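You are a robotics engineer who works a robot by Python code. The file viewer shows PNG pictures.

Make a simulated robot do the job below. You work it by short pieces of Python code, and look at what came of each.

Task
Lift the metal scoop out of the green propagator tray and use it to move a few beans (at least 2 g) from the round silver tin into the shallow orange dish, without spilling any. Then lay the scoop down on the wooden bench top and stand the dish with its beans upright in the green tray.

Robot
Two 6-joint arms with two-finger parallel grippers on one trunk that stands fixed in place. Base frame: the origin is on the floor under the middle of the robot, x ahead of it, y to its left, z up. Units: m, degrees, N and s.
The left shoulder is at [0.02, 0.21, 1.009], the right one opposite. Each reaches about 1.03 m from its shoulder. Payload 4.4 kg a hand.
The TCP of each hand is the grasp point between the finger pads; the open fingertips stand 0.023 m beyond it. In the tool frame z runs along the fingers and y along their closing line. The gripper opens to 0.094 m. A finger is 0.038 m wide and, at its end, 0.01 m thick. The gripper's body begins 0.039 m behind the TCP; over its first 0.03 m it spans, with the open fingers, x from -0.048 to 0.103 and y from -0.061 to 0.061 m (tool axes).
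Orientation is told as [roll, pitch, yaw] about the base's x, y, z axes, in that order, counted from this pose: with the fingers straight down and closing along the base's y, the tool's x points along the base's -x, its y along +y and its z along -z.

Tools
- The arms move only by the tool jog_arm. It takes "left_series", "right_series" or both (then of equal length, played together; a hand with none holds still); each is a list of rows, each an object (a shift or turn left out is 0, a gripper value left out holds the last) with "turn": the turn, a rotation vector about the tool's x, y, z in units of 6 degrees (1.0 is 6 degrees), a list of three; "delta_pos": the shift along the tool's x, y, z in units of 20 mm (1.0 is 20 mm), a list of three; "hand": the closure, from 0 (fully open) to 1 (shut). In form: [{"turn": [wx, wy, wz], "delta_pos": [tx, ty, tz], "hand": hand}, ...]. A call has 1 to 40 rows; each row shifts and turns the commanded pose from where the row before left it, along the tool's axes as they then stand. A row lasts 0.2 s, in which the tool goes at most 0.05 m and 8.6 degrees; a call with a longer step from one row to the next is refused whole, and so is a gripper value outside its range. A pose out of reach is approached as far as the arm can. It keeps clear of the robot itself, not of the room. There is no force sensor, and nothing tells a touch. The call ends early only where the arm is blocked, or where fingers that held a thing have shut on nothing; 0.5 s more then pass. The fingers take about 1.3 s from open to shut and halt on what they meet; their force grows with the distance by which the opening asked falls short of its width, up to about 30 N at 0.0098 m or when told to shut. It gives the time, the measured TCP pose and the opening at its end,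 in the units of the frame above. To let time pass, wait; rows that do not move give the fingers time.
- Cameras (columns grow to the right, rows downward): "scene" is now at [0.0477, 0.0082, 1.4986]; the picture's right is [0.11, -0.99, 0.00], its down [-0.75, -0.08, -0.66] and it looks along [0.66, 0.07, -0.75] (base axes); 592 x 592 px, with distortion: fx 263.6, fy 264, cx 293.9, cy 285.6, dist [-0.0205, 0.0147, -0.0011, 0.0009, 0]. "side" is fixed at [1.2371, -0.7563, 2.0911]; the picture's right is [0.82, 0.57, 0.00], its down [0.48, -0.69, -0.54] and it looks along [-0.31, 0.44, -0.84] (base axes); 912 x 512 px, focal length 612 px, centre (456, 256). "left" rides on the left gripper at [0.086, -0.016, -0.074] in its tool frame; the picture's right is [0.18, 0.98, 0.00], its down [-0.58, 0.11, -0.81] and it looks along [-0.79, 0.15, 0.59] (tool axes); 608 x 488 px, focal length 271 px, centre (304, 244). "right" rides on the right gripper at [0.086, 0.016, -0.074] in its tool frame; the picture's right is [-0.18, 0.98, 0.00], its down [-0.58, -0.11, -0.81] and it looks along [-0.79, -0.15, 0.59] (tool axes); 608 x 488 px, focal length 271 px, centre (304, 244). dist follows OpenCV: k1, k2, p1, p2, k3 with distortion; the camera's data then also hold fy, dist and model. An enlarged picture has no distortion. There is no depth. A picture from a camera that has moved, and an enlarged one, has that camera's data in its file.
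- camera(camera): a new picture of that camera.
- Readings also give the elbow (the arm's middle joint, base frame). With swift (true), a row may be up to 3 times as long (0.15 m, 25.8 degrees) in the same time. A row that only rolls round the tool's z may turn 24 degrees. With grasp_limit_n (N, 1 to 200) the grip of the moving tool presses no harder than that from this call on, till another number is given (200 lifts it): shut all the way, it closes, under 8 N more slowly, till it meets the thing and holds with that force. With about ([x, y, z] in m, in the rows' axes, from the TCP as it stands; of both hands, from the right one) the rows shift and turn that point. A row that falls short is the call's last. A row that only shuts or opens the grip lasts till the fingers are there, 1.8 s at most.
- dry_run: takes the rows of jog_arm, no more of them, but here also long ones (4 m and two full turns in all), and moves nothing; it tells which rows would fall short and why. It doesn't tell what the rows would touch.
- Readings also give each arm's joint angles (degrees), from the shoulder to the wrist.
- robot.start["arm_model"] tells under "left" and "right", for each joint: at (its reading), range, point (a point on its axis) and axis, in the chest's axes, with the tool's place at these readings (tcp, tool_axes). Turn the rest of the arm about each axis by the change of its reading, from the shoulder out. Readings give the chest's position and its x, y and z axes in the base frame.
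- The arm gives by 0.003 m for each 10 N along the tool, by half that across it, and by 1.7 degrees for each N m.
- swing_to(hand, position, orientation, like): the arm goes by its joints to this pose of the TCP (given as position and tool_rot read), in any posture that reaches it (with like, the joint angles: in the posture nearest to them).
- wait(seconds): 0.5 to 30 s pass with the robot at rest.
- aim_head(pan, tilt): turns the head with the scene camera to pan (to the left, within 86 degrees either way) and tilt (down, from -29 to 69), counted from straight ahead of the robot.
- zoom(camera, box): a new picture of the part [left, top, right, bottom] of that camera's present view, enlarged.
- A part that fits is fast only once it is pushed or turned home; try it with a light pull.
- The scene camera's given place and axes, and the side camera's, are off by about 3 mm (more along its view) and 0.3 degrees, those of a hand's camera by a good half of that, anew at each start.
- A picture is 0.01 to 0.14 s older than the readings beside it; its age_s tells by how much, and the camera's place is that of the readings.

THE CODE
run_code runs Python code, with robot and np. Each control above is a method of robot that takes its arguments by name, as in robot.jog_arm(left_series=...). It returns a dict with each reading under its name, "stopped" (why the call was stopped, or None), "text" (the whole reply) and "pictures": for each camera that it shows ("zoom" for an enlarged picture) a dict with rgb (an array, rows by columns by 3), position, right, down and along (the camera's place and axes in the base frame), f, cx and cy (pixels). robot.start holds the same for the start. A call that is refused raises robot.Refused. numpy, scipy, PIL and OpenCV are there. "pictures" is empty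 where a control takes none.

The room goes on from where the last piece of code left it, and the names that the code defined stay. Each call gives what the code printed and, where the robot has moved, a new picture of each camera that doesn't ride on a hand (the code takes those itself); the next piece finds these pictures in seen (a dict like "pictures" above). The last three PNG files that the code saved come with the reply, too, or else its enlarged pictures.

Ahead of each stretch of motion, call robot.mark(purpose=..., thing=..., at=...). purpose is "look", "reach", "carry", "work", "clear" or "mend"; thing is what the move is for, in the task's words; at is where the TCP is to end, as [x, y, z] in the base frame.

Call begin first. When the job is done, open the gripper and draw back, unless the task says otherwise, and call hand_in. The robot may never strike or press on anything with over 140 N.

Request:
begin()

```text
The code runs in /workdir/runs/start0.
t: 0.0
left_position: [0.5156, 0.2277, 1.1121]
left_tool_rot: [0.0, 0.0, 0.0]
left_grip_width: 0.0939
left_joint angles: [-16.5, 15.2, 0.0, 112.2, -22.2, 60.4, 28.9]
left_elbow: [0.1778, 0.3197, 1.4392]
right_position: [0.5048, -0.2479, 1.1225]
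right_tool_rot: [0.0, 0.0, 0.0]
right_grip_width: 0.094
right_joint angles: [-15.2, 12.8, 0.0, 112.9, -22.1, 61.6, 27.0]
right_elbow: [0.1592, -0.3271, 1.441]
chest position: [-0.0004, -0.0001, 1.0095]
chest axes: [[1.0, 0.0, 0.0], [0.0, 1.0, 0.0], [0.0, 0.0, 1.0]]
head pan, tilt: [6.0, 48.7]
at 0 s; pictures: scene, side
```

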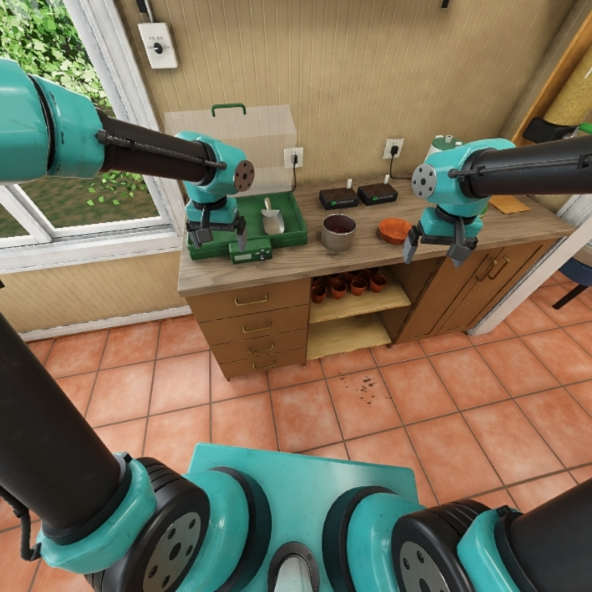

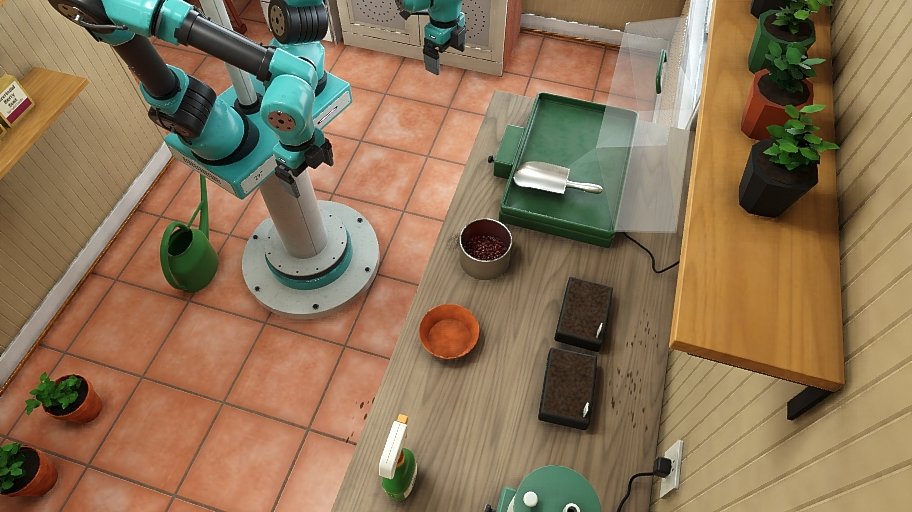

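```python
print(robot.start.keys())
print(robot.start['arm_model'])
for k,v in robot.start['pictures'].items():
    print(k,{a:b for a,b in v.items() if a!='rgb'})
from PIL import Image
r1=robot.zoom(camera='side',box=[470,80,690,260])
r2=robot.zoom(camera='side',box=[400,200,560,380])
r3=robot.zoom(camera='scene',box=[170,160,330,280])
for r in (r1,r2,r3): print({a:b for a,b in r['pictures']['zoom'].items() if a!='rgb'}, r['pictures']['zoom']['rgb'].shape)
```

```text
dict_keys(['stopped', 'text', 't', 'left_position', 'left_tool_rot', 'left_grip_width', 'left_joint angles', 'left_elbow', 'right_position', 'right_tool_rot', 'right_grip_width', 'right_joint angles', 'right_elbow', 'chest position', 'chest axes', 'head pan, tilt', 'pictures', 'arm_model'])
{'left': {'at': [-16.5, 15.21, 0.0, 112.25, -22.2, 60.39, 28.89], 'range': [[-129.0, 129.0], [-84.0, 118.0], [0.0, 0.0], [2.0, 147.0], [-164.0, 164.0], [-115.0, 115.0], [-172.0, 172.0]], 'point': [[0.02, 0.1484, -0.1677], [0.02, 0.2096, 0.0], [0.0553, 0.2462, 0.1307], [0.1756, 0.3174, 0.4296], [0.2897, 0.2721, 0.404], [0.5156, 0.228, 0.2795], [0.5156, 0.228, 0.2095]], 'axis': [[0.0, 0.3429, 0.9394], [0.284, 0.9007, -0.3288], [0.0, 0.0, 0.0], [0.284, 0.9007, -0.3288], [-0.7611, 0.4203, 0.4941], [0.4833, 0.8755, -0.0003], [0.0, 0.0003, 1.0]], 'slides': [False, False, False, False, False, False, False], 'tcp': [0.5156, 0.228, 0.1025], 'tool_axes': [[-1.0, 0.0001, 0.0], [0.0001, 1.0, -0.0003], [0.0, -0.0003, -1.0]]}, 'right': {'at': [-15.19, 12.81, 0.0, 112.91, -22.08, 61.61, 27.02], 'range': [[-129.0, 129.0], [-84.0, 118.0], [0.0, 0.0], [2.0, 147.0], [-164.0, 164.0], [-115.0, 115.0], [-172.0, 172.0]], 'point': [[0.02, -0.1484, -0.1677], [0.02, -0.2096, 0.0], [0.05, -0.2489, 0.1313], [0.1586, -0.3275, 0.4327], [0.2746, -0.2856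, 0.4098], [0.5041, -0.2477, 0.29], [0.5041, -0.2477, 0.22]], 'axis': [[0.0, 0.3429, -0.9394], [-0.2621, 0.9065, 0.3309], [0.0, 0.0, 0.0], [-0.2621, 0.9065, 0.3309], [0.7835, 0.4001, -0.4755], [-0.4547, 0.8907, 0.0002], [-0.0001, 0.0002, -1.0]], 'slides': [False, False, False, False, False, False, False], 'tcp': [0.5041, -0.2477, 0.113], 'tool_axes': [[-1.0, -0.0004, 0.0001], [-0.0004, 1.0, 0.0002], [-0.0001, 0.0002, -1.0]]}}
scene {'position': array([0.0477, 0.0082, 1.4986]), 'right': array([ 0.1053, -0.9944,  0.    ]), 'down': array([-0.7471, -0.0791, -0.66  ]), 'along': array([ 0.6563,  0.0695, -0.7513]), 'f': 263.6, 'cx': 293.9, 'cy': 285.6, 'fy': 264.0, 'dist': array([-0.0205,  0.0147, -0.0011,  0.0009,  0.    ]), 'model': 'radial', 'age_s': 0.024}
right {'position': array([ 0.4183, -0.2313,  1.1984]), 'right': array([ 1.839e-01,  9.830e-01, -6.000e-04]), 'down': array([ 0.5827, -0.1085,  0.8054]), 'along': array([ 0.7916, -0.1484, -0.5927]), 'f': 270.9, 'cx': 304.0, 'cy': 244.0, 'age_s': 0.04}
left {'position': array([0.43  , 0.2112, 1.1854]), 'right': array([-1.839e-01,  9.829e-01, -3.000e-04]), 'down': array([0.5819, 0.1091, 0.8059]), 'along': array([ 0.7921,  0.1481, -0.5921]), 'f': 270.9, 'cx': 304.0, 'cy': 244.0, 'age_s': 0.035}
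side {'position': array([ 1.2371, -0.7563,  2.0911]), 'right': array([0.8203, 0.5719, 0.    ]), 'down': array([ 0.4811, -0.69  , -0.5407]), 'along': array([-0.3092,  0.4436, -0.8412]), 'f': 612.1, 'cx': 456.0, 'cy': 256.0, 'age_s': 0.013}
{'position': array([ 1.2371, -0.7563,  2.0911]), 'right': array([0.8203, 0.5719, 0.    ]), 'down': array([ 0.4811, -0.69  , -0.5407]), 'along': array([-0.3092,  0.4436, -0.8412]), 'f': 1741.1, 'cx': 103.3, 'cy': 500.6, 'age_s': 0.013} (512, 912, 3)
{'position': array([ 1.2371, -0.7563,  2.0911]), 'right': array([0.8203, 0.5719, 0.    ]), 'down': array([ 0.4811, -0.69  , -0.5407]), 'along': array([-0.3092,  0.4436, -0.8412]), 'f': 1741.1, 'cx': 387.7, 'cy': 159.3, 'age_s': 0.013} (512, 912, 3)
{'position': array([0.0477, 0.0082, 1.4986]), 'right': array([ 0.1053, -0.9944,  0.    ]), 'down': array([-0.7471, -0.0791, -0.66  ]), 'along': array([ 0.6563,  0.0695, -0.7513]), 'f': 969.6, 'cx': 459.0, 'cy': 537.9, 'age_s': 0.024} (592, 592, 3)
at 0 s; pictures: 002_zoom.png, 003_zoom.png, 004_zoom.png
```

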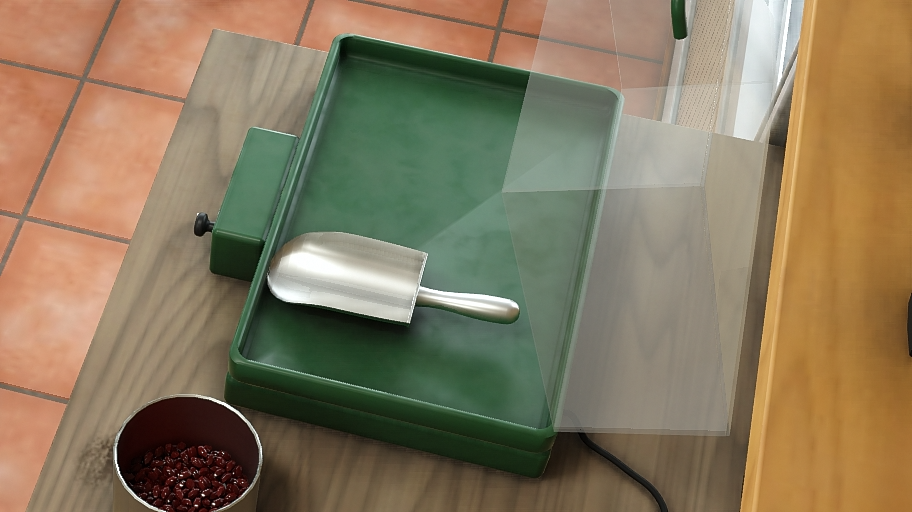

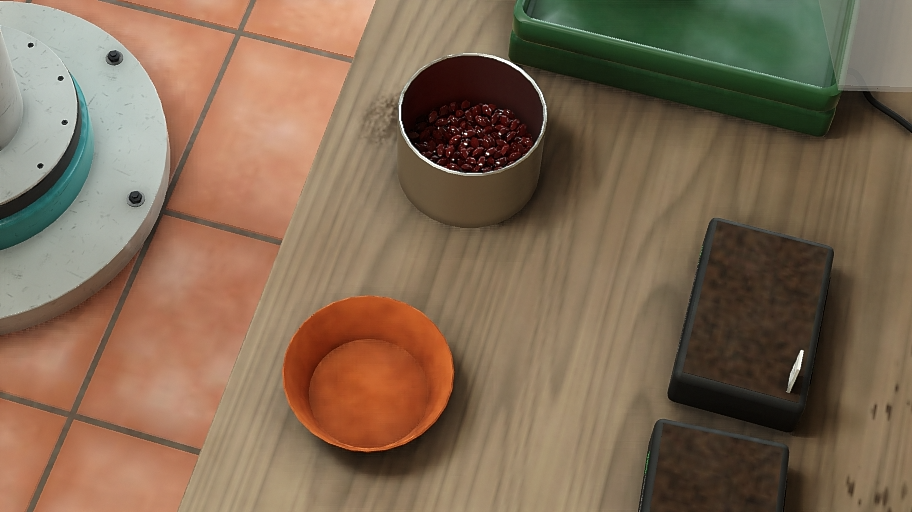

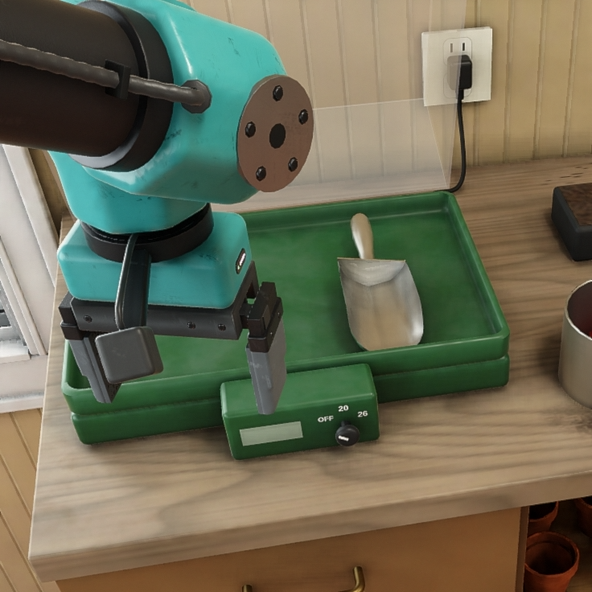

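```python
Z={}
def zm(name,cam,box):
    r=robot.zoom(camera=cam,box=box); p=r['pictures']['zoom']; Z[name]=p
    Image.fromarray(p['rgb']).save(name+'.png'); return p
Z['s_tray']=r1['pictures']['zoom'];Z['s_tin']=r2['pictures']['zoom'];Z['c_tray']=r3['pictures']['zoom']
zm('c_scoop','scene',[245,190,305,250])
zm('s_scoop','side',[500,145,620,213])
zm('c_tin','scene',[312,180,422,290])
```

```text
at 0 s; pictures: c_scoop.png, s_scoop.png, c_tin.png
```

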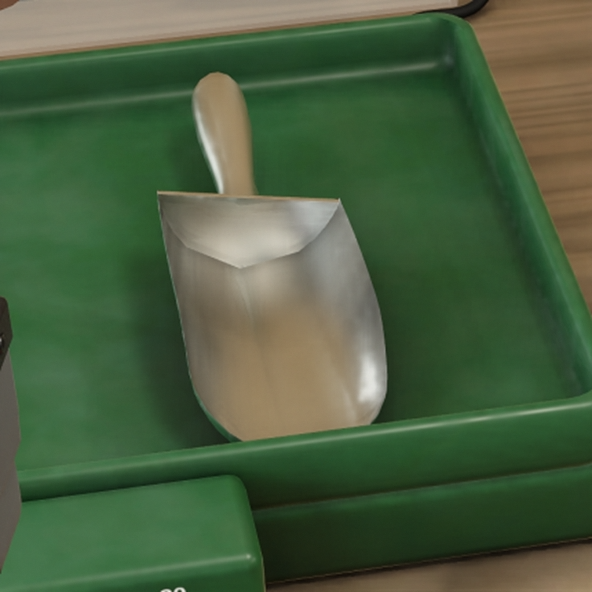

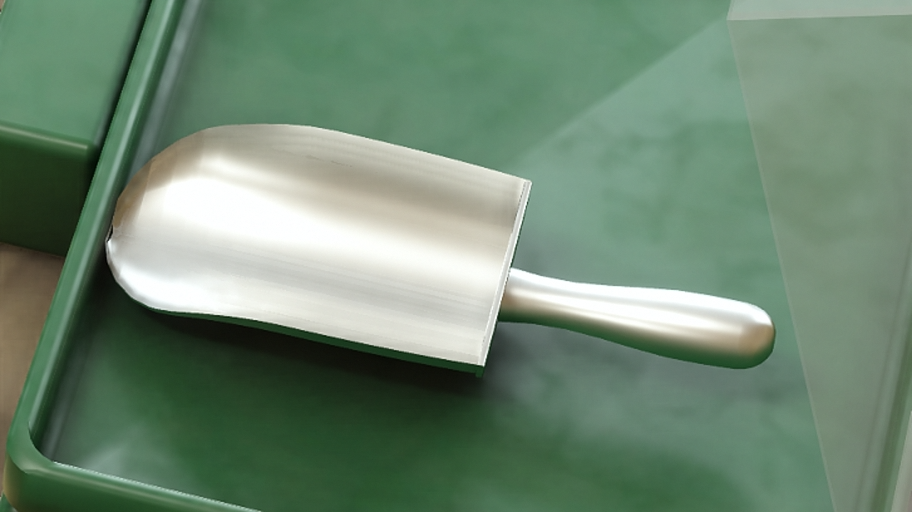

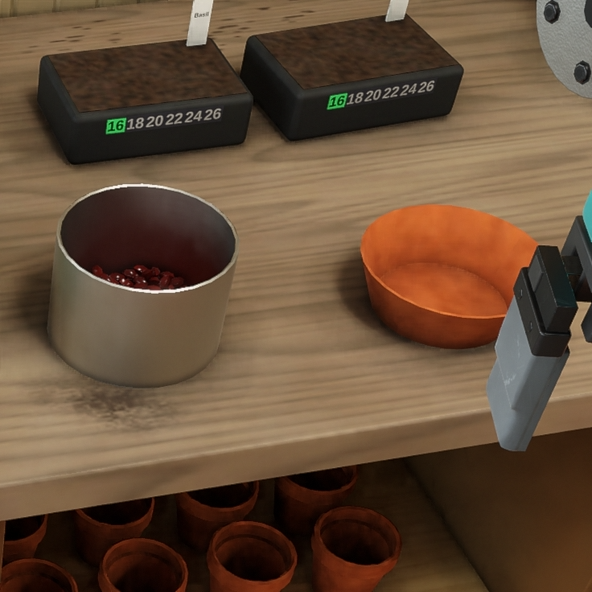

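```python
for h in ('left','right'):
    p=robot.camera(camera=h)['pictures'][h]; Z[h+'0']=p
    Image.fromarray(p['rgb']).save(h+'0.png')
```

```text
at 0 s; pictures: left0.png, right0.png
```

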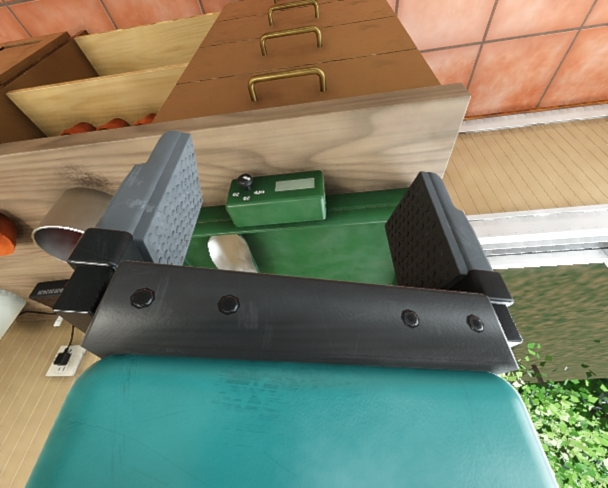

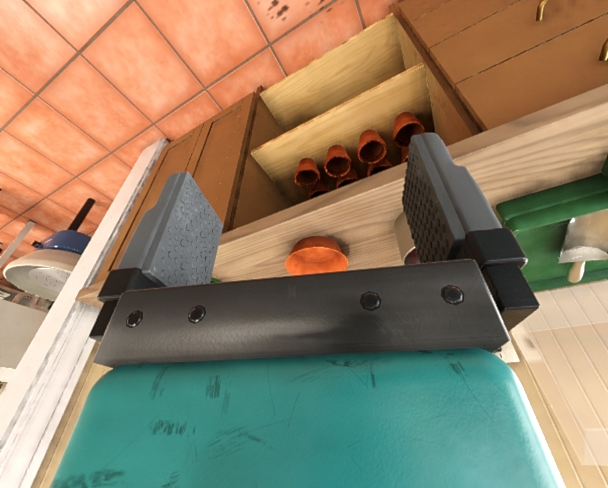

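```python
def ray(p,uv):
    fy=p.get('fy',p['f'])
    x=(uv[0]-p['cx'])/p['f']; y=(uv[1]-p['cy'])/fy
    if 'dist' in p and p['dist'] is not None:
        import cv2
        K=np.array([[p['f'],0,p['cx']],[0,fy,p['cy']],[0,0,1]])
        x,y=cv2.undistortPoints(np.array([[uv]],float),K,np.array(p['dist']))[0,0]
    d=np.array(p['along'])+x*np.array(p['right'])+y*np.array(p['down'])
    return np.array(p['position']),d/np.linalg.norm(d)
def tri(*obs):
    A=np.zeros((3,3));b=np.zeros(3);rs=[]
    for n,uv in obs:
        o,d=ray(Z[n] if isinstance(n,str) else n,uv);M=np.eye(3)-np.outer(d,d);A+=M;b+=M@o;rs.append((o,M))
    X=np.linalg.solve(A,b)
    return X,[round(float(np.linalg.norm(M@(X-o))),4) for o,M in rs]
def onz(n,uv,z):
    o,d=ray(Z[n] if isinstance(n,str) else n,uv);return o+d*(z-o[2])/d[2]
def proj(n,X):
    p=Z[n] if isinstance(n,str) else n
    X=np.atleast_2d(X)-np.array(p['position'])
    z=X@np.array(p['along']);x=X@np.array(p['right'])/z;y=X@np.array(p['down'])/z
    if 'dist' in p and p['dist'] is not None:
        k1,k2,p1,p2,k3=p['dist'];r2=x*x+y*y;k=1+k1*r2+k2*r2**2+k3*r2**3
        x,y=x*k+2*p1*x*y+p2*(r2+2*x*x),y*k+p1*(r2+2*y*y)+2*p2*x*y
    return np.stack([p['cx']+p['f']*x,p['cy']+p.get('fy',p['f'])*y],1)
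np.set_printoptions(precision=4,suppress=True)
print('backL',tri(('c_scoop',(158,192)),('s_scoop',(530,181))))
print('backR',tri(('c_scoop',(340,200)),('s_scoop',(484,366))))
print('handle end',tri(('c_scoop',(215,76)),('s_scoop',(772,335))))
print('handle root',tri(('c_scoop',(237,197)),('s_scoop',(510,293))))
print('tray FR top',tri(('c_tray',(506,333)),('s_tray',(233,360))))
print('tray BR top',tri(('c_tray',(450,192)),('s_tray',(553,432))))
print('tray FR bottom',tri(('c_tray',(506,384)),('s_tray',(226,402))))
print('tray FL top',tri(('c_tray',(64,389)),('s_tray',(339,35))))
print('bench FL',tri(('c_tray',(29,556)),('s_tray',(213,29))))
print('box FR top',tri(('c_tray',(376,390)),('s_tray',(213,230))))
print('box FR bot',tri(('c_tray',(378,438)),('s_tray',(210,272))))
print('lid corner',tri(('c_tray',(423,99)),('s_tray',(703,185))),tri(('c_tray',(423,99)),('s_tray',(503,191))))
```

```text
backL (array([0.8987, 0.2213, 0.9414]), [0.0023, 0.0023])
backR (array([0.9209, 0.1551, 0.9285]), [0.002, 0.002])
handle end (array([0.9923, 0.2154, 0.9354]), [0.0033, 0.0033])
handle root (array([0.9133, 0.1911, 0.9291]), [0.0061, 0.0061])
tray FR top (array([0.8169, 0.0414, 0.9221]), [0.003, 0.003])
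tray BR top (array([1.0719, 0.1258, 0.9244]), [0.0016, 0.0016])
tray FR bottom (array([0.8147, 0.0397, 0.8613]), [0.0022, 0.0022])
tray FL top (array([0.6882, 0.4333, 0.9231]), [0.0047, 0.0047])
bench FL (array([0.547 , 0.433 , 0.8559]), [0.0031, 0.0031])
box FR top (array([0.7231, 0.1544, 0.9197]), [0.0022, 0.0022])
box FR bot (array([0.7226, 0.1561, 0.8603]), [0.0023, 0.0023])
lid corner (array([1.0752, 0.1979, 1.0787]), [0.0633, 0.0633]) (array([0.9608, 0.1523, 1.0946]), [0.0181, 0.0181])
at 0 s; pictures: none, as the robot has not moved
```

```python
zm('s_tin2','side',[440,208,540,288])
zm('c_tin2','scene',[313,205,365,257])
zm('s_dish2','side',[405,295,495,370])
```

```text
at 0 s; pictures: s_tin2.png, c_tin2.png, s_dish2.png
```

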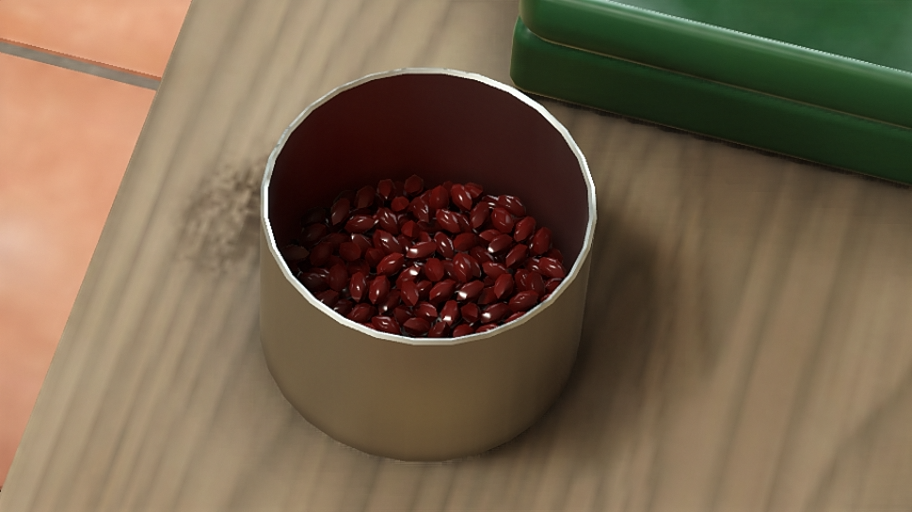

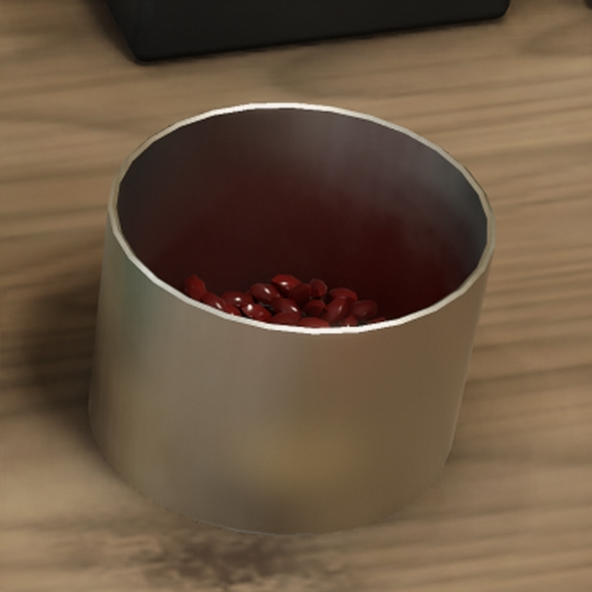

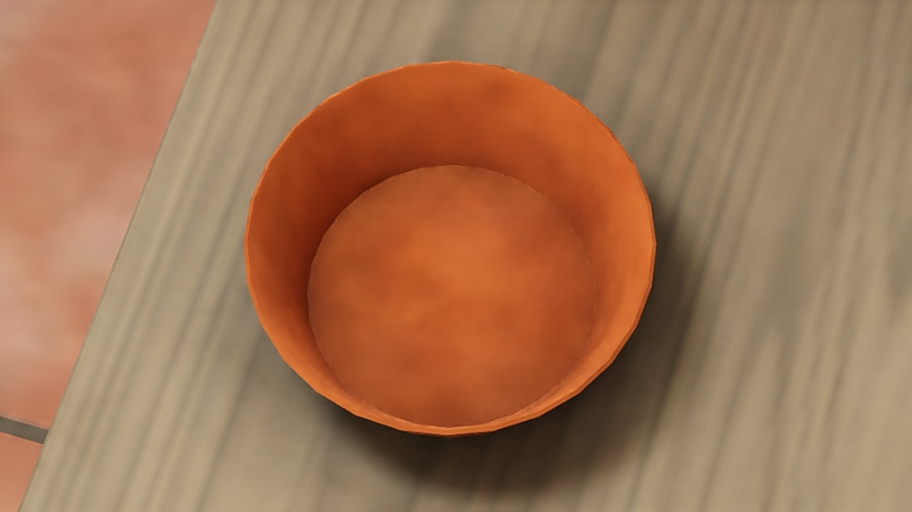

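```python
zm('r_dish','right',[270,215,370,295])
zm('r_scoop','right',[490,170,608,300])
zm('c_lid','scene',[150,80,330,260])
```

```text
at 0 s; pictures: r_dish.png, r_scoop.png, c_lid.png
```

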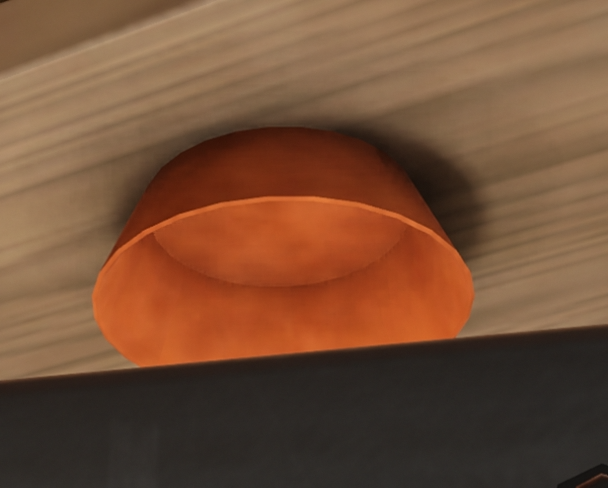

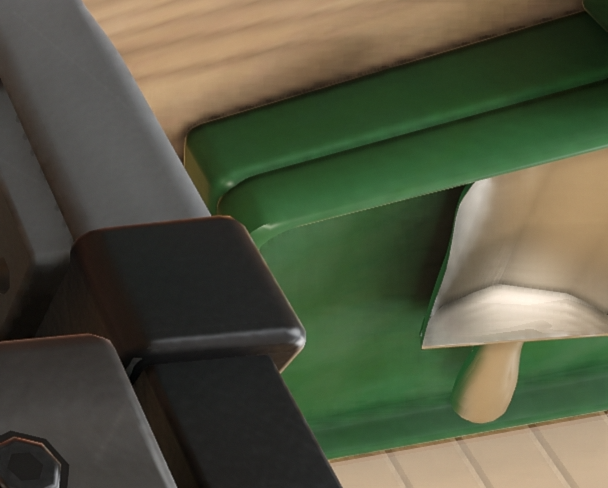

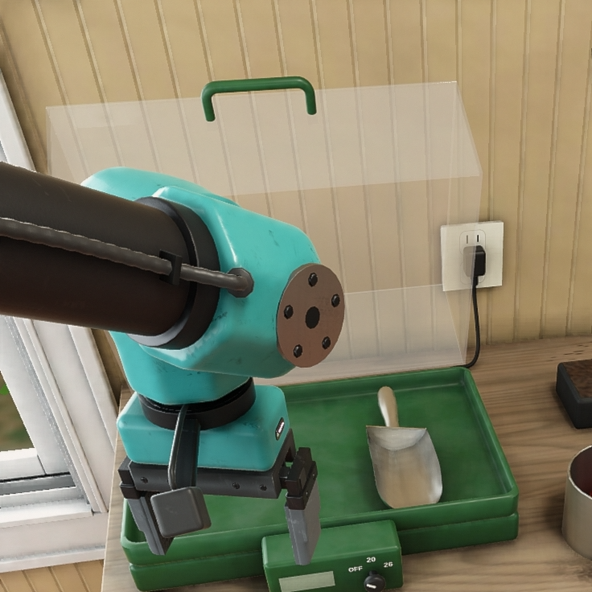

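```python
from scipy.optimize import least_squares
from scipy.spatial.transform import Rotation as Rot
def circ_res(c,obs):
    out=[]
    for n,uvs in obs:
        for uv in uvs:
            X=onz(n,uv,c[2]); out.append(np.hypot(X[0]-c[0],X[1]-c[1])-c[3])
    return np.array(out)
tin_top=[('s_tin2',[(261,195),(277,145),(330,92),(410,68),(490,80),(555,115),(590,175),(596,215),(578,270),(530,318),(450,343),(400,341),(330,315),(280,265)]),
 ('c_tin2',[(108,205),(130,160),(190,118),(280,102),(370,114),(450,155),(490,205),(494,240),(470,286),(400,324),(330,333),(240,322),(170,293),(122,245)])]
tin_bot=[('s_tin2',[(270,372),(300,415),(350,447),(420,461),(490,448),(545,410),(572,368)]),('c_tin2',[(92,430),(125,478),(180,514),(260,533),(330,533),(400,511),(442,475)])]
dish_top=[('s_dish2',[(245,245),(270,160),(330,97),(440,61),(540,78),(610,130),(652,205),(655,260),(620,350),(545,413),(450,436),(360,416),(285,362),(255,300)]),
 ('r_dish',[(92,300),(110,260),(160,222),(230,201),(290,195),(350,201),(410,219),(460,260),(475,297)]),
 ('c_tin',[(360,250),(372,222),(410,205),(460,207),(510,222),(370,272),(410,300),(460,316),(495,317)])]
dish_in=[('s_dish2',[(307,290),(330,225),(380,181),(450,165),(520,181),(570,222),(592,285),(575,360),(330,365)]),('r_dish',[(155,237),(190,268),(240,284),(290,287),(350,274),(395,246)])]
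for nm,ob,c0 in (('tin top',tin_top,[.8,-.05,.95,.06]),('tin bot',tin_bot,[.8,-.05,.86,.06]),('dish top',dish_top,[.8,-.25,.9,.06]),('dish in',dish_in,[.8,-.25,.86,.05])):
    s=least_squares(circ_res,c0,args=(ob,));print(nm,s.x,np.abs(s.fun).max())
print('lid top R',tri(('c_lid',(457,81)),(robot.start['pictures']['side'],(597,148))))
print('lid top R back',tri(('c_lid',(481,175)),(robot.start['pictures']['side'],(667,145))))
print('lid bot R back',tri(('c_lid',(443,286)),(robot.start['pictures']['side'],(676,233))))
print('lid bot R',tri(('c_lid',(467,364)),(robot.start['pictures']['side'],(615,232))))
print('lid top L',tri(('c_lid',(47,107)),(robot.start['pictures']['side'],(626,19))))
print('backR',tri(('c_scoop',(340,200)),('s_scoop',(484,366)),('r_scoop',(422,348))),tri(('c_scoop',(340,200)),('r_scoop',(422,348))))
```

```text
tin top [ 0.8443 -0.0722  0.939   0.0598] 0.002354475402235344
tin bot [ 0.8433 -0.0722  0.8604  0.0609] 0.0014549449519460841
dish top [ 0.8962 -0.2925  0.9     0.0652] 0.0029268192451488984
dish in [ 0.8955 -0.2932  0.8626  0.0462] 0.0012274606564869964
lid top R (array([0.997 , 0.0974, 1.2322]), [0.0373, 0.0373])
lid top R back (array([1.0944, 0.1366, 1.1732]), [0.0375, 0.0375])
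lid bot R back (array([1.1933, 0.1687, 0.9714]), [0.0033, 0.0033])
lid bot R (array([1.0742, 0.1243, 0.9278]), [0.0018, 0.0018])
lid top L (array([0.8673, 0.4524, 1.2428]), [0.0243, 0.0243])
backR (array([0.9214, 0.1545, 0.9287]), [0.0024, 0.0018, 0.0011]) (array([0.9274, 0.1577, 0.9258]), [0.0001, 0.0001])
at 0 s; pictures: none, as the robot has not moved
```

```python
S0=robot.start['pictures']['side'];C0=robot.start['pictures']['scene']
print('lid front top R',tri(('c_lid',(481,175)),('s_tray',(503,191))))
print('lid back top R',tri(('c_lid',(457,81)),('s_tray',(705,185))))
print('lid back top L',tri(('c_lid',(47,107)),(S0,(688,16))))
for uv in [(495,91),(440,235),(400,340),(331,511)]: print('bench front',onz(S0,uv,.86))
for uv in [(695,132),(670,350),(652,511)]: print('bench back',onz(S0,uv,.86))
for uv in [(555,338),(599,351),(538,418),(587,430)]: print('seed tray',onz(S0,uv,.86))
print('seed tray1 corner',tri(('c_tin',(70,163)),('s_tin',(706,248))), tri(('c_tin',(76,118)),('s_tin',(712,220))))
print('spray',onz(S0,(400,490),.86))
zm('c_right','scene',[390,100,560,270])
zm('s_right','side',[330,330,680,512])
zm('c_top','scene',[100,0,500,300])
```

```text
lid front top R (array([0.9848, 0.0988, 1.1807]), [0.002, 0.002])
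lid back top R (array([1.106 , 0.1364, 1.2286]), [0.0023, 0.0023])
lid back top L (array([0.9793, 0.5281, 1.2271]), [0.0034, 0.0034])
bench front [0.5527 0.4227 0.86  ]
bench front [ 0.7176 -0.0794  0.86  ]
bench front [ 0.8091 -0.3574  0.86  ]
bench front [ 0.9182 -0.7109  0.86  ]
bench back [1.0918 0.601  0.86  ]
bench back [ 1.3057 -0.0402  0.86  ]
bench back [ 1.4148 -0.3646  0.86  ]
seed tray [ 1.0861 -0.1585  0.86  ]
seed tray [ 1.18   -0.1307  0.86  ]
seed tray [ 1.1471 -0.3341  0.86  ]
seed tray [ 1.241  -0.2986  0.86  ]
seed tray1 corner (array([ 1.047 , -0.0242,  0.8591]), [0.0042, 0.0042]) (array([ 1.0447, -0.0246,  0.9012]), [0.0035, 0.0035])
spray [ 1.0018 -0.6065  0.86  ]
at 0 s; pictures: c_right.png, s_right.png, c_top.png
```

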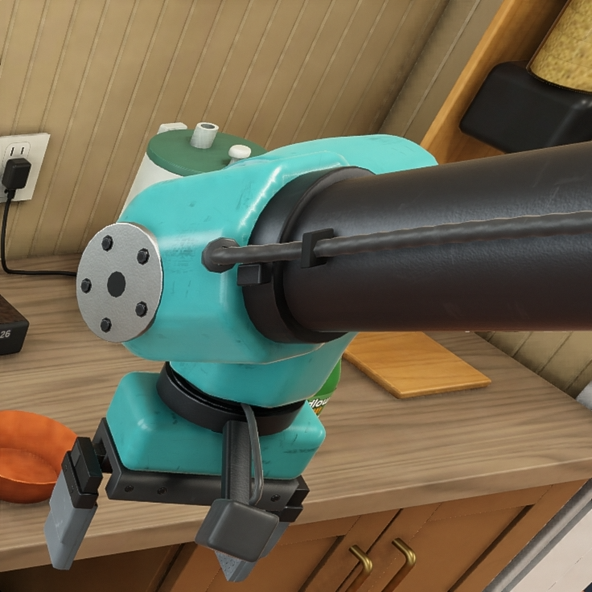

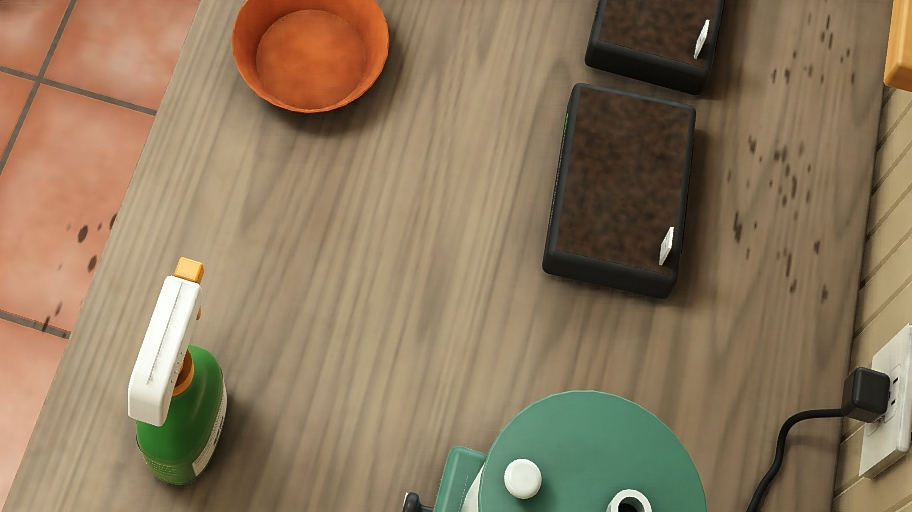

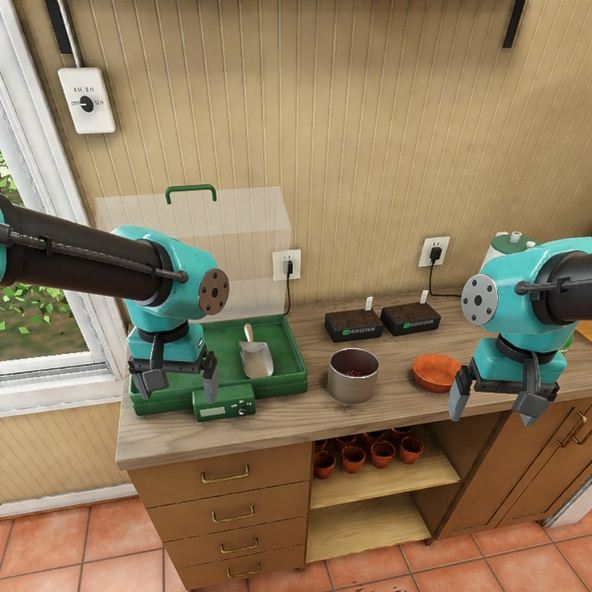

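```python
AM=robot.start['arm_model'];CH=np.array(robot.start['chest position'])
R0=np.diag([-1.,1,-1])
def rpy2R(r): return Rot.from_euler('xyz',r,degrees=True).as_matrix()@R0
def R2rpy(R): return Rot.from_matrix(R@R0.T).as_euler('xyz',degrees=True)
def fk(h,q,full=False):
    m=AM[h];R=np.eye(3);t=np.zeros(3);pts=[]
    for i in range(7):
        a=np.array(m['axis'][i]);p=np.array(m['point'][i]);pts.append(R@p+t+CH)
        if i==2: continue
        Ri=Rot.from_rotvec(a/np.linalg.norm(a)*np.radians(q[i]-m['at'][i])).as_matrix()
        t=R@(p-Ri@p)+t;R=R@Ri
    P=R@np.array(m['tcp'])+t+CH;T=R@np.array(m['tool_axes']).T
    return (P,T,pts) if full else (P,T)
IDX=[0,1,3,4,5,6]
def ik(h,P,R,q0):
    rg=np.array(AM[h]['range'])[IDX]
    def f(x):
        q=np.zeros(7);q[IDX]=x;p,T=fk(h,q)
        return np.r_[(p-P)*5,Rot.from_matrix(T@R.T).as_rotvec()]
    s=least_squares(f,np.clip(np.array(q0,float)[IDX],rg[:,0]+1e-3,rg[:,1]-1e-3),bounds=(rg[:,0],rg[:,1]),x_scale=50)
    q=np.zeros(7);q[IDX]=s.x
    return q,np.linalg.norm(s.fun)
for e in (2,5,10,15,20,30,40):
    q=np.array(AM['left']['at']);q[3]=e;P,T,pts=fk('left',q,True);print(e,np.linalg.norm(pts[5]-pts[1]))
def Rz(a): return Rot.from_euler('z',a,degrees=True).as_matrix()
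def Ry(a): return Rot.from_euler('y',a,degrees=True).as_matrix()
def Rx(a): return Rot.from_euler('x',a,degrees=True).as_matrix()
B=Rz(18)
def uv(u,v,z): return B@np.array([u,v,z])
for u in (0.89,0.90,0.95,0.97):
  for tilt in (0,10,20,25,30,40):
    q,e=ik('left',uv(u,-0.102,0.935),Rz(18)@Ry(-tilt)@R0,AM['left']['at']);print(u,tilt,q.round(0),round(e,4))
zm('l_scoop','left',[180,205,290,293])
```

```text
2 0.8429510480553044
5 0.8452044259377871
10 0.8476956232355919
15 0.8486022220574745
20 0.8479224035568134
30 0.84181215145055
40 0.8294139305508127
0.89 0 [ -9.  79.   0.  15. -20.  87.  28.] 0.063
0.89 10 [ -9.  70.   0.  36. -26.  69.  34.] 0.0
0.89 20 [-10.  64.   0.  55. -37.  52.  45.] 0.0
0.89 25 [ -9.  61.   0.  62. -45.  45.  53.] 0.0
0.89 30 [ -9.  60.   0.  68. -55.  39.  62.] 0.0
0.89 40 [ -7.  57.   0.  78. -83.  32.  88.] 0.0
0.9 0 [ -9.  79.   0.  15. -21.  85.  28.] 0.0978
0.9 10 [ -9.  75.   0.  27. -25.  74.  32.] 0.0
0.9 20 [ -9.  65.   0.  50. -36.  54.  43.] 0.0
0.9 25 [ -9.  63.   0.  58. -43.  46.  50.] 0.0
0.9 30 [ -9.  61.   0.  65. -53.  40.  59.] 0.0
0.9 40 [ -7.  58.   0.  75. -80.  32.  84.] 0.0
0.95 0 [ -8.  79.   0.  15. -22.  78.  27.] 0.2726
0.95 10 [ -8.  79.   0.  16. -26.  73.  28.] 0.1611
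0.95 20 [ -8.  80.   0.  17. -30.  67.  30.] 0.0507
0.95 25 [ -8.  78.   0.  23. -34.  61.  34.] 0.0
0.95 30 [ -8.  71.   0.  41. -42.  49.  44.] 0.0
0.95 40 [ -7.  65.   0.  58. -65.  35.  67.] 0.0
0.97 0 [ -7.  79.   0.  16. -22.  75.  27.] 0.3429
0.97 10 [ -7.  80.   0.  16. -26.  70.  28.] 0.2316
0.97 20 [ -8.  80.   0.  17. -31.  64.  30.] 0.1217
0.97 25 [ -8.  80.   0.  18. -33.  61.  32.] 0.0675
0.97 30 [ -8.  81.   0.  18. -36.  58.  34.] 0.0141
0.97 40 [ -7.  70.   0.  48. -58.  38.  58.] 0.0
at 0 s; pictures: l_scoop.png
```

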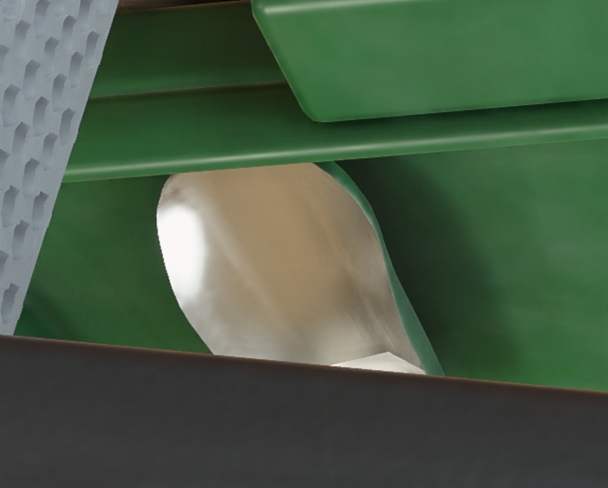

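```python
zm('s_lg','side',[400,0,490,85])
zm('s_rg','side',[255,115,355,205])
zm('c_lg','scene',[180,185,255,260])
from PIL import ImageDraw
def overlay(n,curves,out,pts=None):
    p=Z[n] if isinstance(n,str) else n
    im=Image.fromarray(p['rgb']).convert('RGB');d=ImageDraw.Draw(im)
    for c in curves:
        q=proj(p,np.array(c));d.line([tuple(x) for x in q],fill=(255,0,255),width=1)
    if pts is not None:
        for x in proj(p,np.array(pts)): d.ellipse([x[0]-2,x[1]-2,x[0]+2,x[1]+2],outline=(255,255,0))
    im.save(out)
def finger_curves(P,R,w):
    cs=[]
    for s in (-1,1):
        cs.append([P+R@np.array(x) for x in [(-.019,s*w/2,-.039),(-.019,s*w/2,.023),(.019,s*w/2,.023),(.019,s*w/2,-.039)]])
        cs.append([P+R@np.array(x) for x in [(0,s*w/2,0),(0,s*w/2,.023),(0,s*(w/2+.01),.023)]])
    return cs
st=robot.start
overlay('s_lg',finger_curves(np.array(st['left_position']),R0,.094),'a.png')
overlay('s_rg',finger_curves(np.array(st['right_position']),R0,.094),'b.png')
overlay('c_lg',finger_curves(np.array(st['left_position']),R0,.094),'c.png')
```

```text
at 0 s; pictures: a.png, b.png, c.png
```

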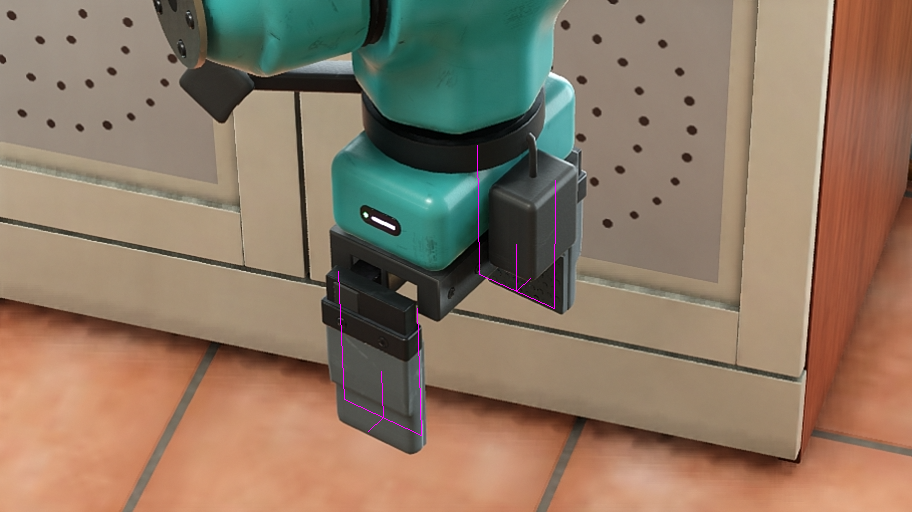

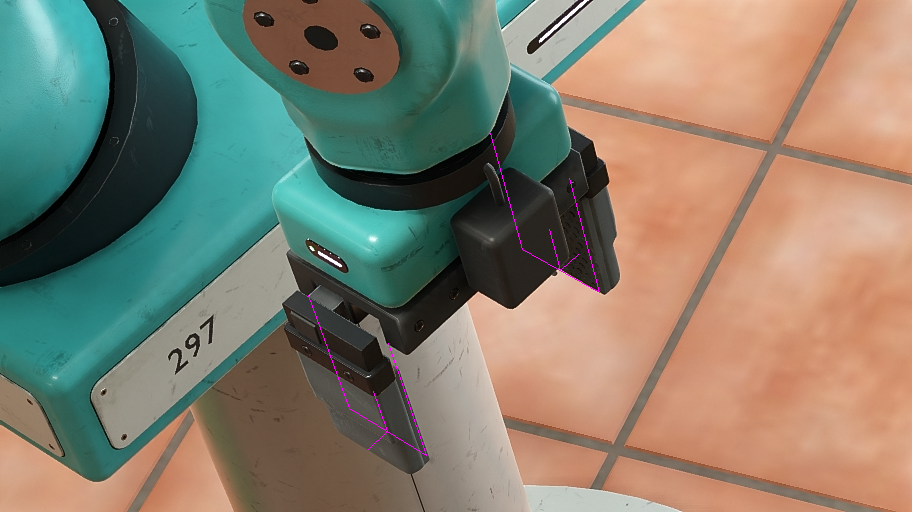

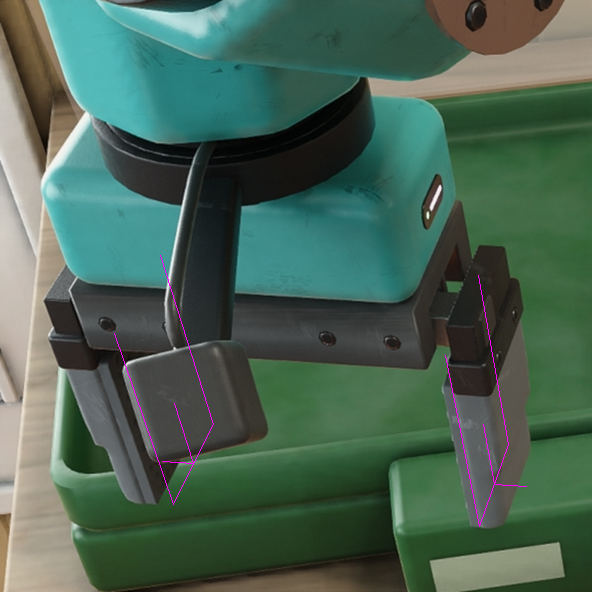

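```python
Z['s_0']=S0;Z['c_0']=C0;Z['l_0']=Z['left0'];Z['r_0']=Z['right0']
RAW=Z
CAL={k:np.zeros(6) for k in 'sclr'}
def cam(n):
    p=RAW[n];d=CAL[n[0]]
    M=np.stack([p['right'],p['down'],p['along']],1)
    M2=M@Rot.from_rotvec(d[3:]).as_matrix()
    q=dict(p);q['position']=np.array(p['position'])+M@d[:3];q['right'],q['down'],q['along']=M2.T
    return q
_ray=ray;_proj=proj
def proj(n,X): return _proj(cam(n) if isinstance(n,str) else n,X)
def onz(n,uv_,z):
    o,d=_ray(cam(n) if isinstance(n,str) else n,uv_);return o+d*(z-o[2])/d[2]
_tri=tri
def tri(*obs): return _tri(*[(cam(n) if isinstance(n,str) else n,u) for n,u in obs])
_overlay=overlay
def overlay(n,curves,out,pts=None): _overlay(cam(n),curves,out,pts)
LP=np.array(st['left_position']);RP=np.array(st['right_position'])
known=[(LP+[.019,-.047,-.023],'s_lg',(426,440)),(LP+[.019,.047,-.023],'s_lg',(561,314)),
 (RP+[.019,-.047,-.023],'s_rg',(429,460)),(RP+[.019,.047,-.023],'s_rg',(603,295)),
 (LP+[-.019,-.047,-.023],'c_lg',(470,527)),(LP+[-.019,.047,-.023],'c_lg',(160,503))]
feats={'lidFT':[('c_lid',(481,175)),('s_tray',(503,191))],'lidBT':[('c_lid',(457,81)),('s_tray',(705,185))],'lidBB':[('c_lid',(443,286)),('s_tray',(729,434))],
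'backL':[('c_scoop',(158,192)),('s_scoop',(530,181))],'backR':[('c_scoop',(340,200)),('s_scoop',(484,366)),('r_scoop',(422,348))],
'benchFL':[('c_tray',(29,556)),('s_tray',(213,29)),('l_0',(471,95))]}
circs={'tintop':(tin_top,[.844,-.072,.94,.06]),'tinbot':(tin_bot,[.844,-.072,.86,.06]),'dishtop':(dish_top,[.896,-.29,.9,.065]),'dishin':(dish_in,[.896,-.29,.862,.046])}
def perp(p,u,X):
    o,d=_ray(p,u);v=X-o;return v-d*(v@d)
def BA():
    def f(x):
        r=[]
        for i,k in enumerate('sclr'):
            CAL[k]=x[6*i:6*i+6];s=1 if k in 'sc' else .55
            r+=list(CAL[k]/(s*np.array([.002,.002,.004,.0035,.0035,.0035])))
        cc={}
        def C(n):
            if n not in cc: cc[n]=cam(n)
            return cc[n]
        for X,n,u in known: r+=list(perp(C(n),u,X)/.0012)
        for k,ob in feats.items():
            X,_=_tri(*[(C(n),u) for n,u in ob])
            for n,u in ob: r+=list(perp(C(n),u,X)/.0007)
        for j,(k,(ob,c0)) in enumerate(circs.items()):
            r+=list(circ_res(x[24+4*j:28+4*j],[(C(n),u) for n,u in ob])/.001)
        return np.array(r)
    x0=np.r_[np.concatenate([CAL[k] for k in 'sclr']),np.concatenate([c[1] for c in circs.values()])]
    s=least_squares(f,x0,x_scale=.003);f(s.x)
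    print('cost',s.cost)
    for k in 'sclr': print(k,CAL[k][:3]*1000,np.degrees(CAL[k][3:]))
    out={}
    for j,k in enumerate(circs): out[k]=s.x[24+4*j:28+4*j];print(k,out[k])
    for k,ob in feats.items(): X,e=tri(*ob);out[k]=X;print(k,X,B.T@X,e)
    return out
G=BA()
def match(n1,pts1,n2,poly2):
    poly2=np.array(poly2,float);dense=np.concatenate([np.linspace(a,b,20) for a,b in zip(poly2[:-1],poly2[1:])])
    p1=cam(n1);p2=cam(n2);out=[]
    for u in pts1:
        o1,d1=_ray(p1,u);es=[]
        for w in dense:
            o2,d2=_ray(p2,w);n=np.cross(d1,d2);es.append(abs((o2-o1)@n)/np.linalg.norm(n))
        out.append(_tri((p1,u),(p2,dense[np.argmin(es)])))
    return out
sL=[(530,181),(480,167),(420,151),(360,136),(310,126),(260,124),(215,127),(180,140),(150,160),(125,190),(112,220),(107,245)]
sR=[(484,366),(430,356),(370,346),(310,332),(250,320),(200,314),(160,310),(130,295),(113,272),(107,245)]
cL=[(158,192),(163,235),(172,285),(182,335),(192,385),(205,412),(240,440)];cR=[(340,200),(355,235),(370,275),(381,320),(387,370),(384,405),(372,423)]
for a,b in ((cL,sL),(cR,sR)):
    for X,e in match('c_scoop',a,'s_scoop',b): print(B.T@X,e)
    print()
```

```text
cost 13.283716989731596
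s [-0.6393  0.9416 -0.5507] [ 0.108  -0.0351 -0.0517]
c [ 0.8893 -0.8198  2.186 ] [-0.0988  0.1592 -0.0257]
l [-0.4817  0.4011  2.066 ] [-0.0378 -0.0441 -0.001 ]
r [0.9163 0.1671 0.3889] [-0.0119  0.0745 -0.0683]
tintop [ 0.8417 -0.0735  0.9401  0.0596]
tinbot [ 0.841  -0.0738  0.8609  0.06  ]
dishtop [ 0.8943 -0.2923  0.901   0.0647]
dishin [ 0.8939 -0.2924  0.8641  0.046 ]
lidFT [0.9826 0.0971 1.1808] [ 0.9645 -0.2113  1.1808] [0.0002, 0.0002]
lidBT [1.104  0.1346 1.2284] [ 1.0915 -0.2131  1.2284] [0.0, 0.0]
lidBB [1.1902 0.1665 0.9725] [ 1.1834 -0.2094  0.9725] [0.0003, 0.0003]
backL [0.8963 0.2187 0.9429] [ 0.9201 -0.069   0.9429] [0.0001, 0.0001]
backR [0.9186 0.1526 0.9302] [ 0.9208 -0.1387  0.9302] [0.0004, 0.0002, 0.0003]
benchFL [0.5453 0.4287 0.8593] [0.6511 0.2392 0.8593] [0.0007, 0.0007, 0.0003]
[ 0.9201 -0.069   0.9429] [0.0001, 0.0001]
[ 0.8915 -0.0672  0.9428] [0.0001, 0.0001]
[ 0.8585 -0.0664  0.9431] [0.0001, 0.0001]
[ 0.8332 -0.0663  0.9391] [0.0001, 0.0001]
[ 0.814  -0.0666  0.9311] [0.0, 0.0]
[ 0.8051 -0.0694  0.9256] [0.0001, 0.0001]
[ 0.7948 -0.0802  0.9191] [0.0001, 0.0001]

[ 0.9199 -0.1387  0.9302] [0.0, 0.0]
[ 0.8954 -0.1402  0.9302] [0.0001, 0.0001]
[ 0.8686 -0.1411  0.9302] [0.0, 0.0]
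[ 0.8429 -0.1404  0.928 ] [0.0, 0.0]
[ 0.8211 -0.1384  0.9217] [0.0, 0.0]
[ 0.8032 -0.1339  0.92  ] [0.0, 0.0]
[ 0.803  -0.1291  0.913 ] [0.0002, 0.0002]
at 0 s; pictures: none, as the robot has not moved
```

```python
def onplane(n,u,p0,nrm):
    o,d=_ray(cam(n),u);return o+d*((p0-o)@nrm)/(d@nrm)
# scoop frame: origin mid of back plate's top edge, x toward tip, z up
So=uv(0.9205,-0.1038,0.9365);SR=Rz(18)@Rx(10.2)@Rz(180)
toS=lambda X:SR.T@(X-So)
for u in [(241,267),(187,247),(165,220),(298,251),(325,228)]:
    X=onplane('c_scoop',u,So+SR[:,0]*.0015,SR[:,0]);print('plate',toS(X),X[2])
for u in [(500,285),(455,297),(432,322),(570,295)]:
    X=onplane('r_scoop',u,So+SR[:,0]*.0015,SR[:,0]);print('plate r',toS(X),X[2])
for nm,u in [('tip',(107,245)),('root',(507,294)),('neck',(560,303)),('mid',(630,315)),('bulb',(700,327)),('bulb2',(740,335)),('end',(775,341))]:
    X=onplane('s_scoop',u,So,SR[:,1]);print(nm,toS(X),B.T@X)
X,e=tri(('s_scoop',(742,335)),('c_scoop',(217,97)),('r_scoop',(481,398)));print(toS(X),e)
print('px size',np.linalg.norm(So-cam('s_scoop')['position'])/Z['s_scoop']['f'])
for nm,ob in {'floor BR':[('c_scoop',(447,78)),('s_tray',(541,452))],'floor FL':[('c_tray',(80,412)),('s_tray',(349,66))]}.items():
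    X,e=tri(*ob);print(nm,B.T@X,e)
X,e=tri(('c_tray',(508,357)),('s_tray',(229,375)),('r_scoop',(222,190)));print('seam FR',B.T@X,e)
for u in [(300,32),(300,75),(300,92)]: print(B.T@onplane('c_scoop',u,uv(1.048,0,0),B[:,0]))
for u in [(52,460),(30,440),(95,240),(170,20),(240,508)]: print('rim in',B.T@onz('s_scoop',u,.925))
for u in [(300,32),(100,58),(300,435),(500,411),(540,300)]: print('rim in c',B.T@onz('c_scoop',u,.925))
# bean level
T=G['tintop']
for n,us in (('s_tin2',[(410,178),(345,195),(470,186),(520,205),(300,235),(552,240)]),('c_tin2',[(285,276),(195,277),(345,290),(240,292)])):
    for u in us:
        zs=np.linspace(.86,.93,141);rr=[np.hypot(*(onz(n,u,z)[:2]-T[:2])) for z in zs];i=np.argmax(np.array(rr)<.055);print(n,zs[i])
```

```text
plate [ 0.0015 -0.0001 -0.0309] 0.9061307601577907
plate [ 0.0015 -0.0222 -0.0228] 0.9180278330969853
plate [ 0.0015 -0.0318 -0.0112] 0.9310671723266323
plate [ 0.0015  0.0216 -0.0228] 0.9102832468519145
plate [ 0.0015  0.031  -0.012 ] 0.9191889344342962
plate r [ 0.0015 -0.0005 -0.0295] 0.9075550912072419
plate r [ 0.0015  0.017  -0.0252] 0.9086519432412148
plate r [ 0.0015  0.0288 -0.0125] 0.9190606103608767
plate r [ 0.0015 -0.0224 -0.0205] 0.920272351099805
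tip [ 0.1319 -0.     -0.0404] [ 0.7886 -0.0966  0.8967]
root [-0.0014 -0.     -0.013 ] [ 0.9219 -0.1015  0.9237]
neck [-0.0187 -0.     -0.011 ] [ 0.9392 -0.1018  0.9257]
mid [-0.0414 -0.     -0.0085] [ 0.9619 -0.1023  0.9281]
bulb [-0.0638 -0.     -0.006 ] [ 0.9843 -0.1027  0.9306]
bulb2 [-0.0767 -0.     -0.0053] [ 0.9972 -0.1029  0.9313]
end [-0.0879 -0.     -0.0041] [ 1.0084 -0.1031  0.9325]
[-0.0776 -0.0007 -0.0054] [0.0005, 0.0017, 0.0014]
px size 0.00033130479841897957
floor BR [ 1.0533 -0.2097  0.8953] [0.0023, 0.0023]
floor FL [0.7989 0.1952 0.8881] [0.0, 0.0]
seam FR [ 0.7839 -0.2156  0.8999] [0.0016, 0.0014, 0.0017]
[ 1.048  -0.1441  0.9292]
[ 1.048  -0.1431  0.9095]
[ 1.048  -0.1427  0.9016]
rim in [ 0.797  -0.2117  0.925 ]
rim in [ 0.7883 -0.206   0.925 ]
rim in [ 0.788  -0.1195  0.925 ]
rim in [ 0.7887 -0.0178  0.925 ]
rim in [ 0.8585 -0.2129  0.925 ]
rim in c [ 1.0554 -0.1451  0.925 ]
rim in c [ 1.0519 -0.0601  0.925 ]
rim in c [ 0.7858 -0.1006  0.925 ]
rim in c [ 0.7847 -0.1726  0.925 ]
rim in c [ 0.8473 -0.2016  0.925 ]
s_tin2 0.8765000000000001
s_tin2 0.8755
s_tin2 0.8765000000000001
s_tin2 0.8805000000000001
s_tin2 0.8714999999999999
s_tin2 0.8795
c_tin2 0.876
c_tin2 0.8785000000000001
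c_tin2 0.8755
c_tin2 0.869
at 0 s; pictures: none, as the robot has not moved
```

```python
def mirror(p,p0,n):
    M=np.eye(3)-2*np.outer(n,n);q=dict(p);q['position']=p0+M@(p['position']-p0)
    for k in ('right','down','along'): q[k]=M@p[k]
    return q
def match2(p1,pts1,p2,poly2):
    poly2=np.array(poly2,float);dense=np.concatenate([np.linspace(a,b,30) for a,b in zip(poly2[:-1],poly2[1:])]);out=[]
    for u in pts1:
        o1,d1=_ray(p1,u);es=[]
        for w in dense:
            o2,d2=_ray(p2,w);n=np.cross(d1,d2);es.append(abs((o2-o1)@n)/np.linalg.norm(n))
        out.append(_tri((p1,u),(p2,dense[np.argmin(es)])))
    return out
p=cam('s_scoop')
for X,e in match2(p,sL,mirror(p,So,SR[:,1]),sR): print(toS(X),B.T@X,e)
zm('s_tip','side',[500,155,580,200])
zm('c_tip','scene',[255,205,295,245])
```

```text
[ 0.0003 -0.0354  0.0001] [ 0.9202 -0.069   0.9429] [0.0001, 0.0001]
[ 0.0171 -0.0364  0.0002] [ 0.9034 -0.0681  0.9432] [0.0001, 0.0001]
[ 0.0376 -0.0375 -0.0002] [ 0.8829 -0.0668  0.943 ] [0.0002, 0.0002]
[ 0.0575 -0.0378  0.0003] [ 0.863  -0.0666  0.9434] [0.0001, 0.0001]
[ 0.0744 -0.0379 -0.0007] [ 0.8461 -0.0664  0.9426] [0.0001, 0.0001]
[ 0.0907 -0.0372 -0.0051] [ 0.8298 -0.0662  0.938 ] [0.0001, 0.0001]
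[ 0.1053 -0.036  -0.0111] [ 0.8152 -0.0664  0.932 ] [0.0, 0.0]
[ 0.1159 -0.0309 -0.0156] [ 0.8046 -0.0706  0.9266] [0.0001, 0.0001]
[ 0.1239 -0.0228 -0.0188] [ 0.7966 -0.078   0.922 ] [0.0, 0.0]
[ 0.1293 -0.0115 -0.0222] [ 0.7912 -0.0886  0.9167] [0.0, 0.0]
[ 0.1313 -0.0048 -0.0319] [ 0.7892 -0.0934  0.9059] [0.0004, 0.0004]
[ 0.1319  0.     -0.0404] [ 0.7886 -0.0966  0.8967] [0.0, 0.0]
at 0 s; pictures: s_tip.png, c_tip.png
```

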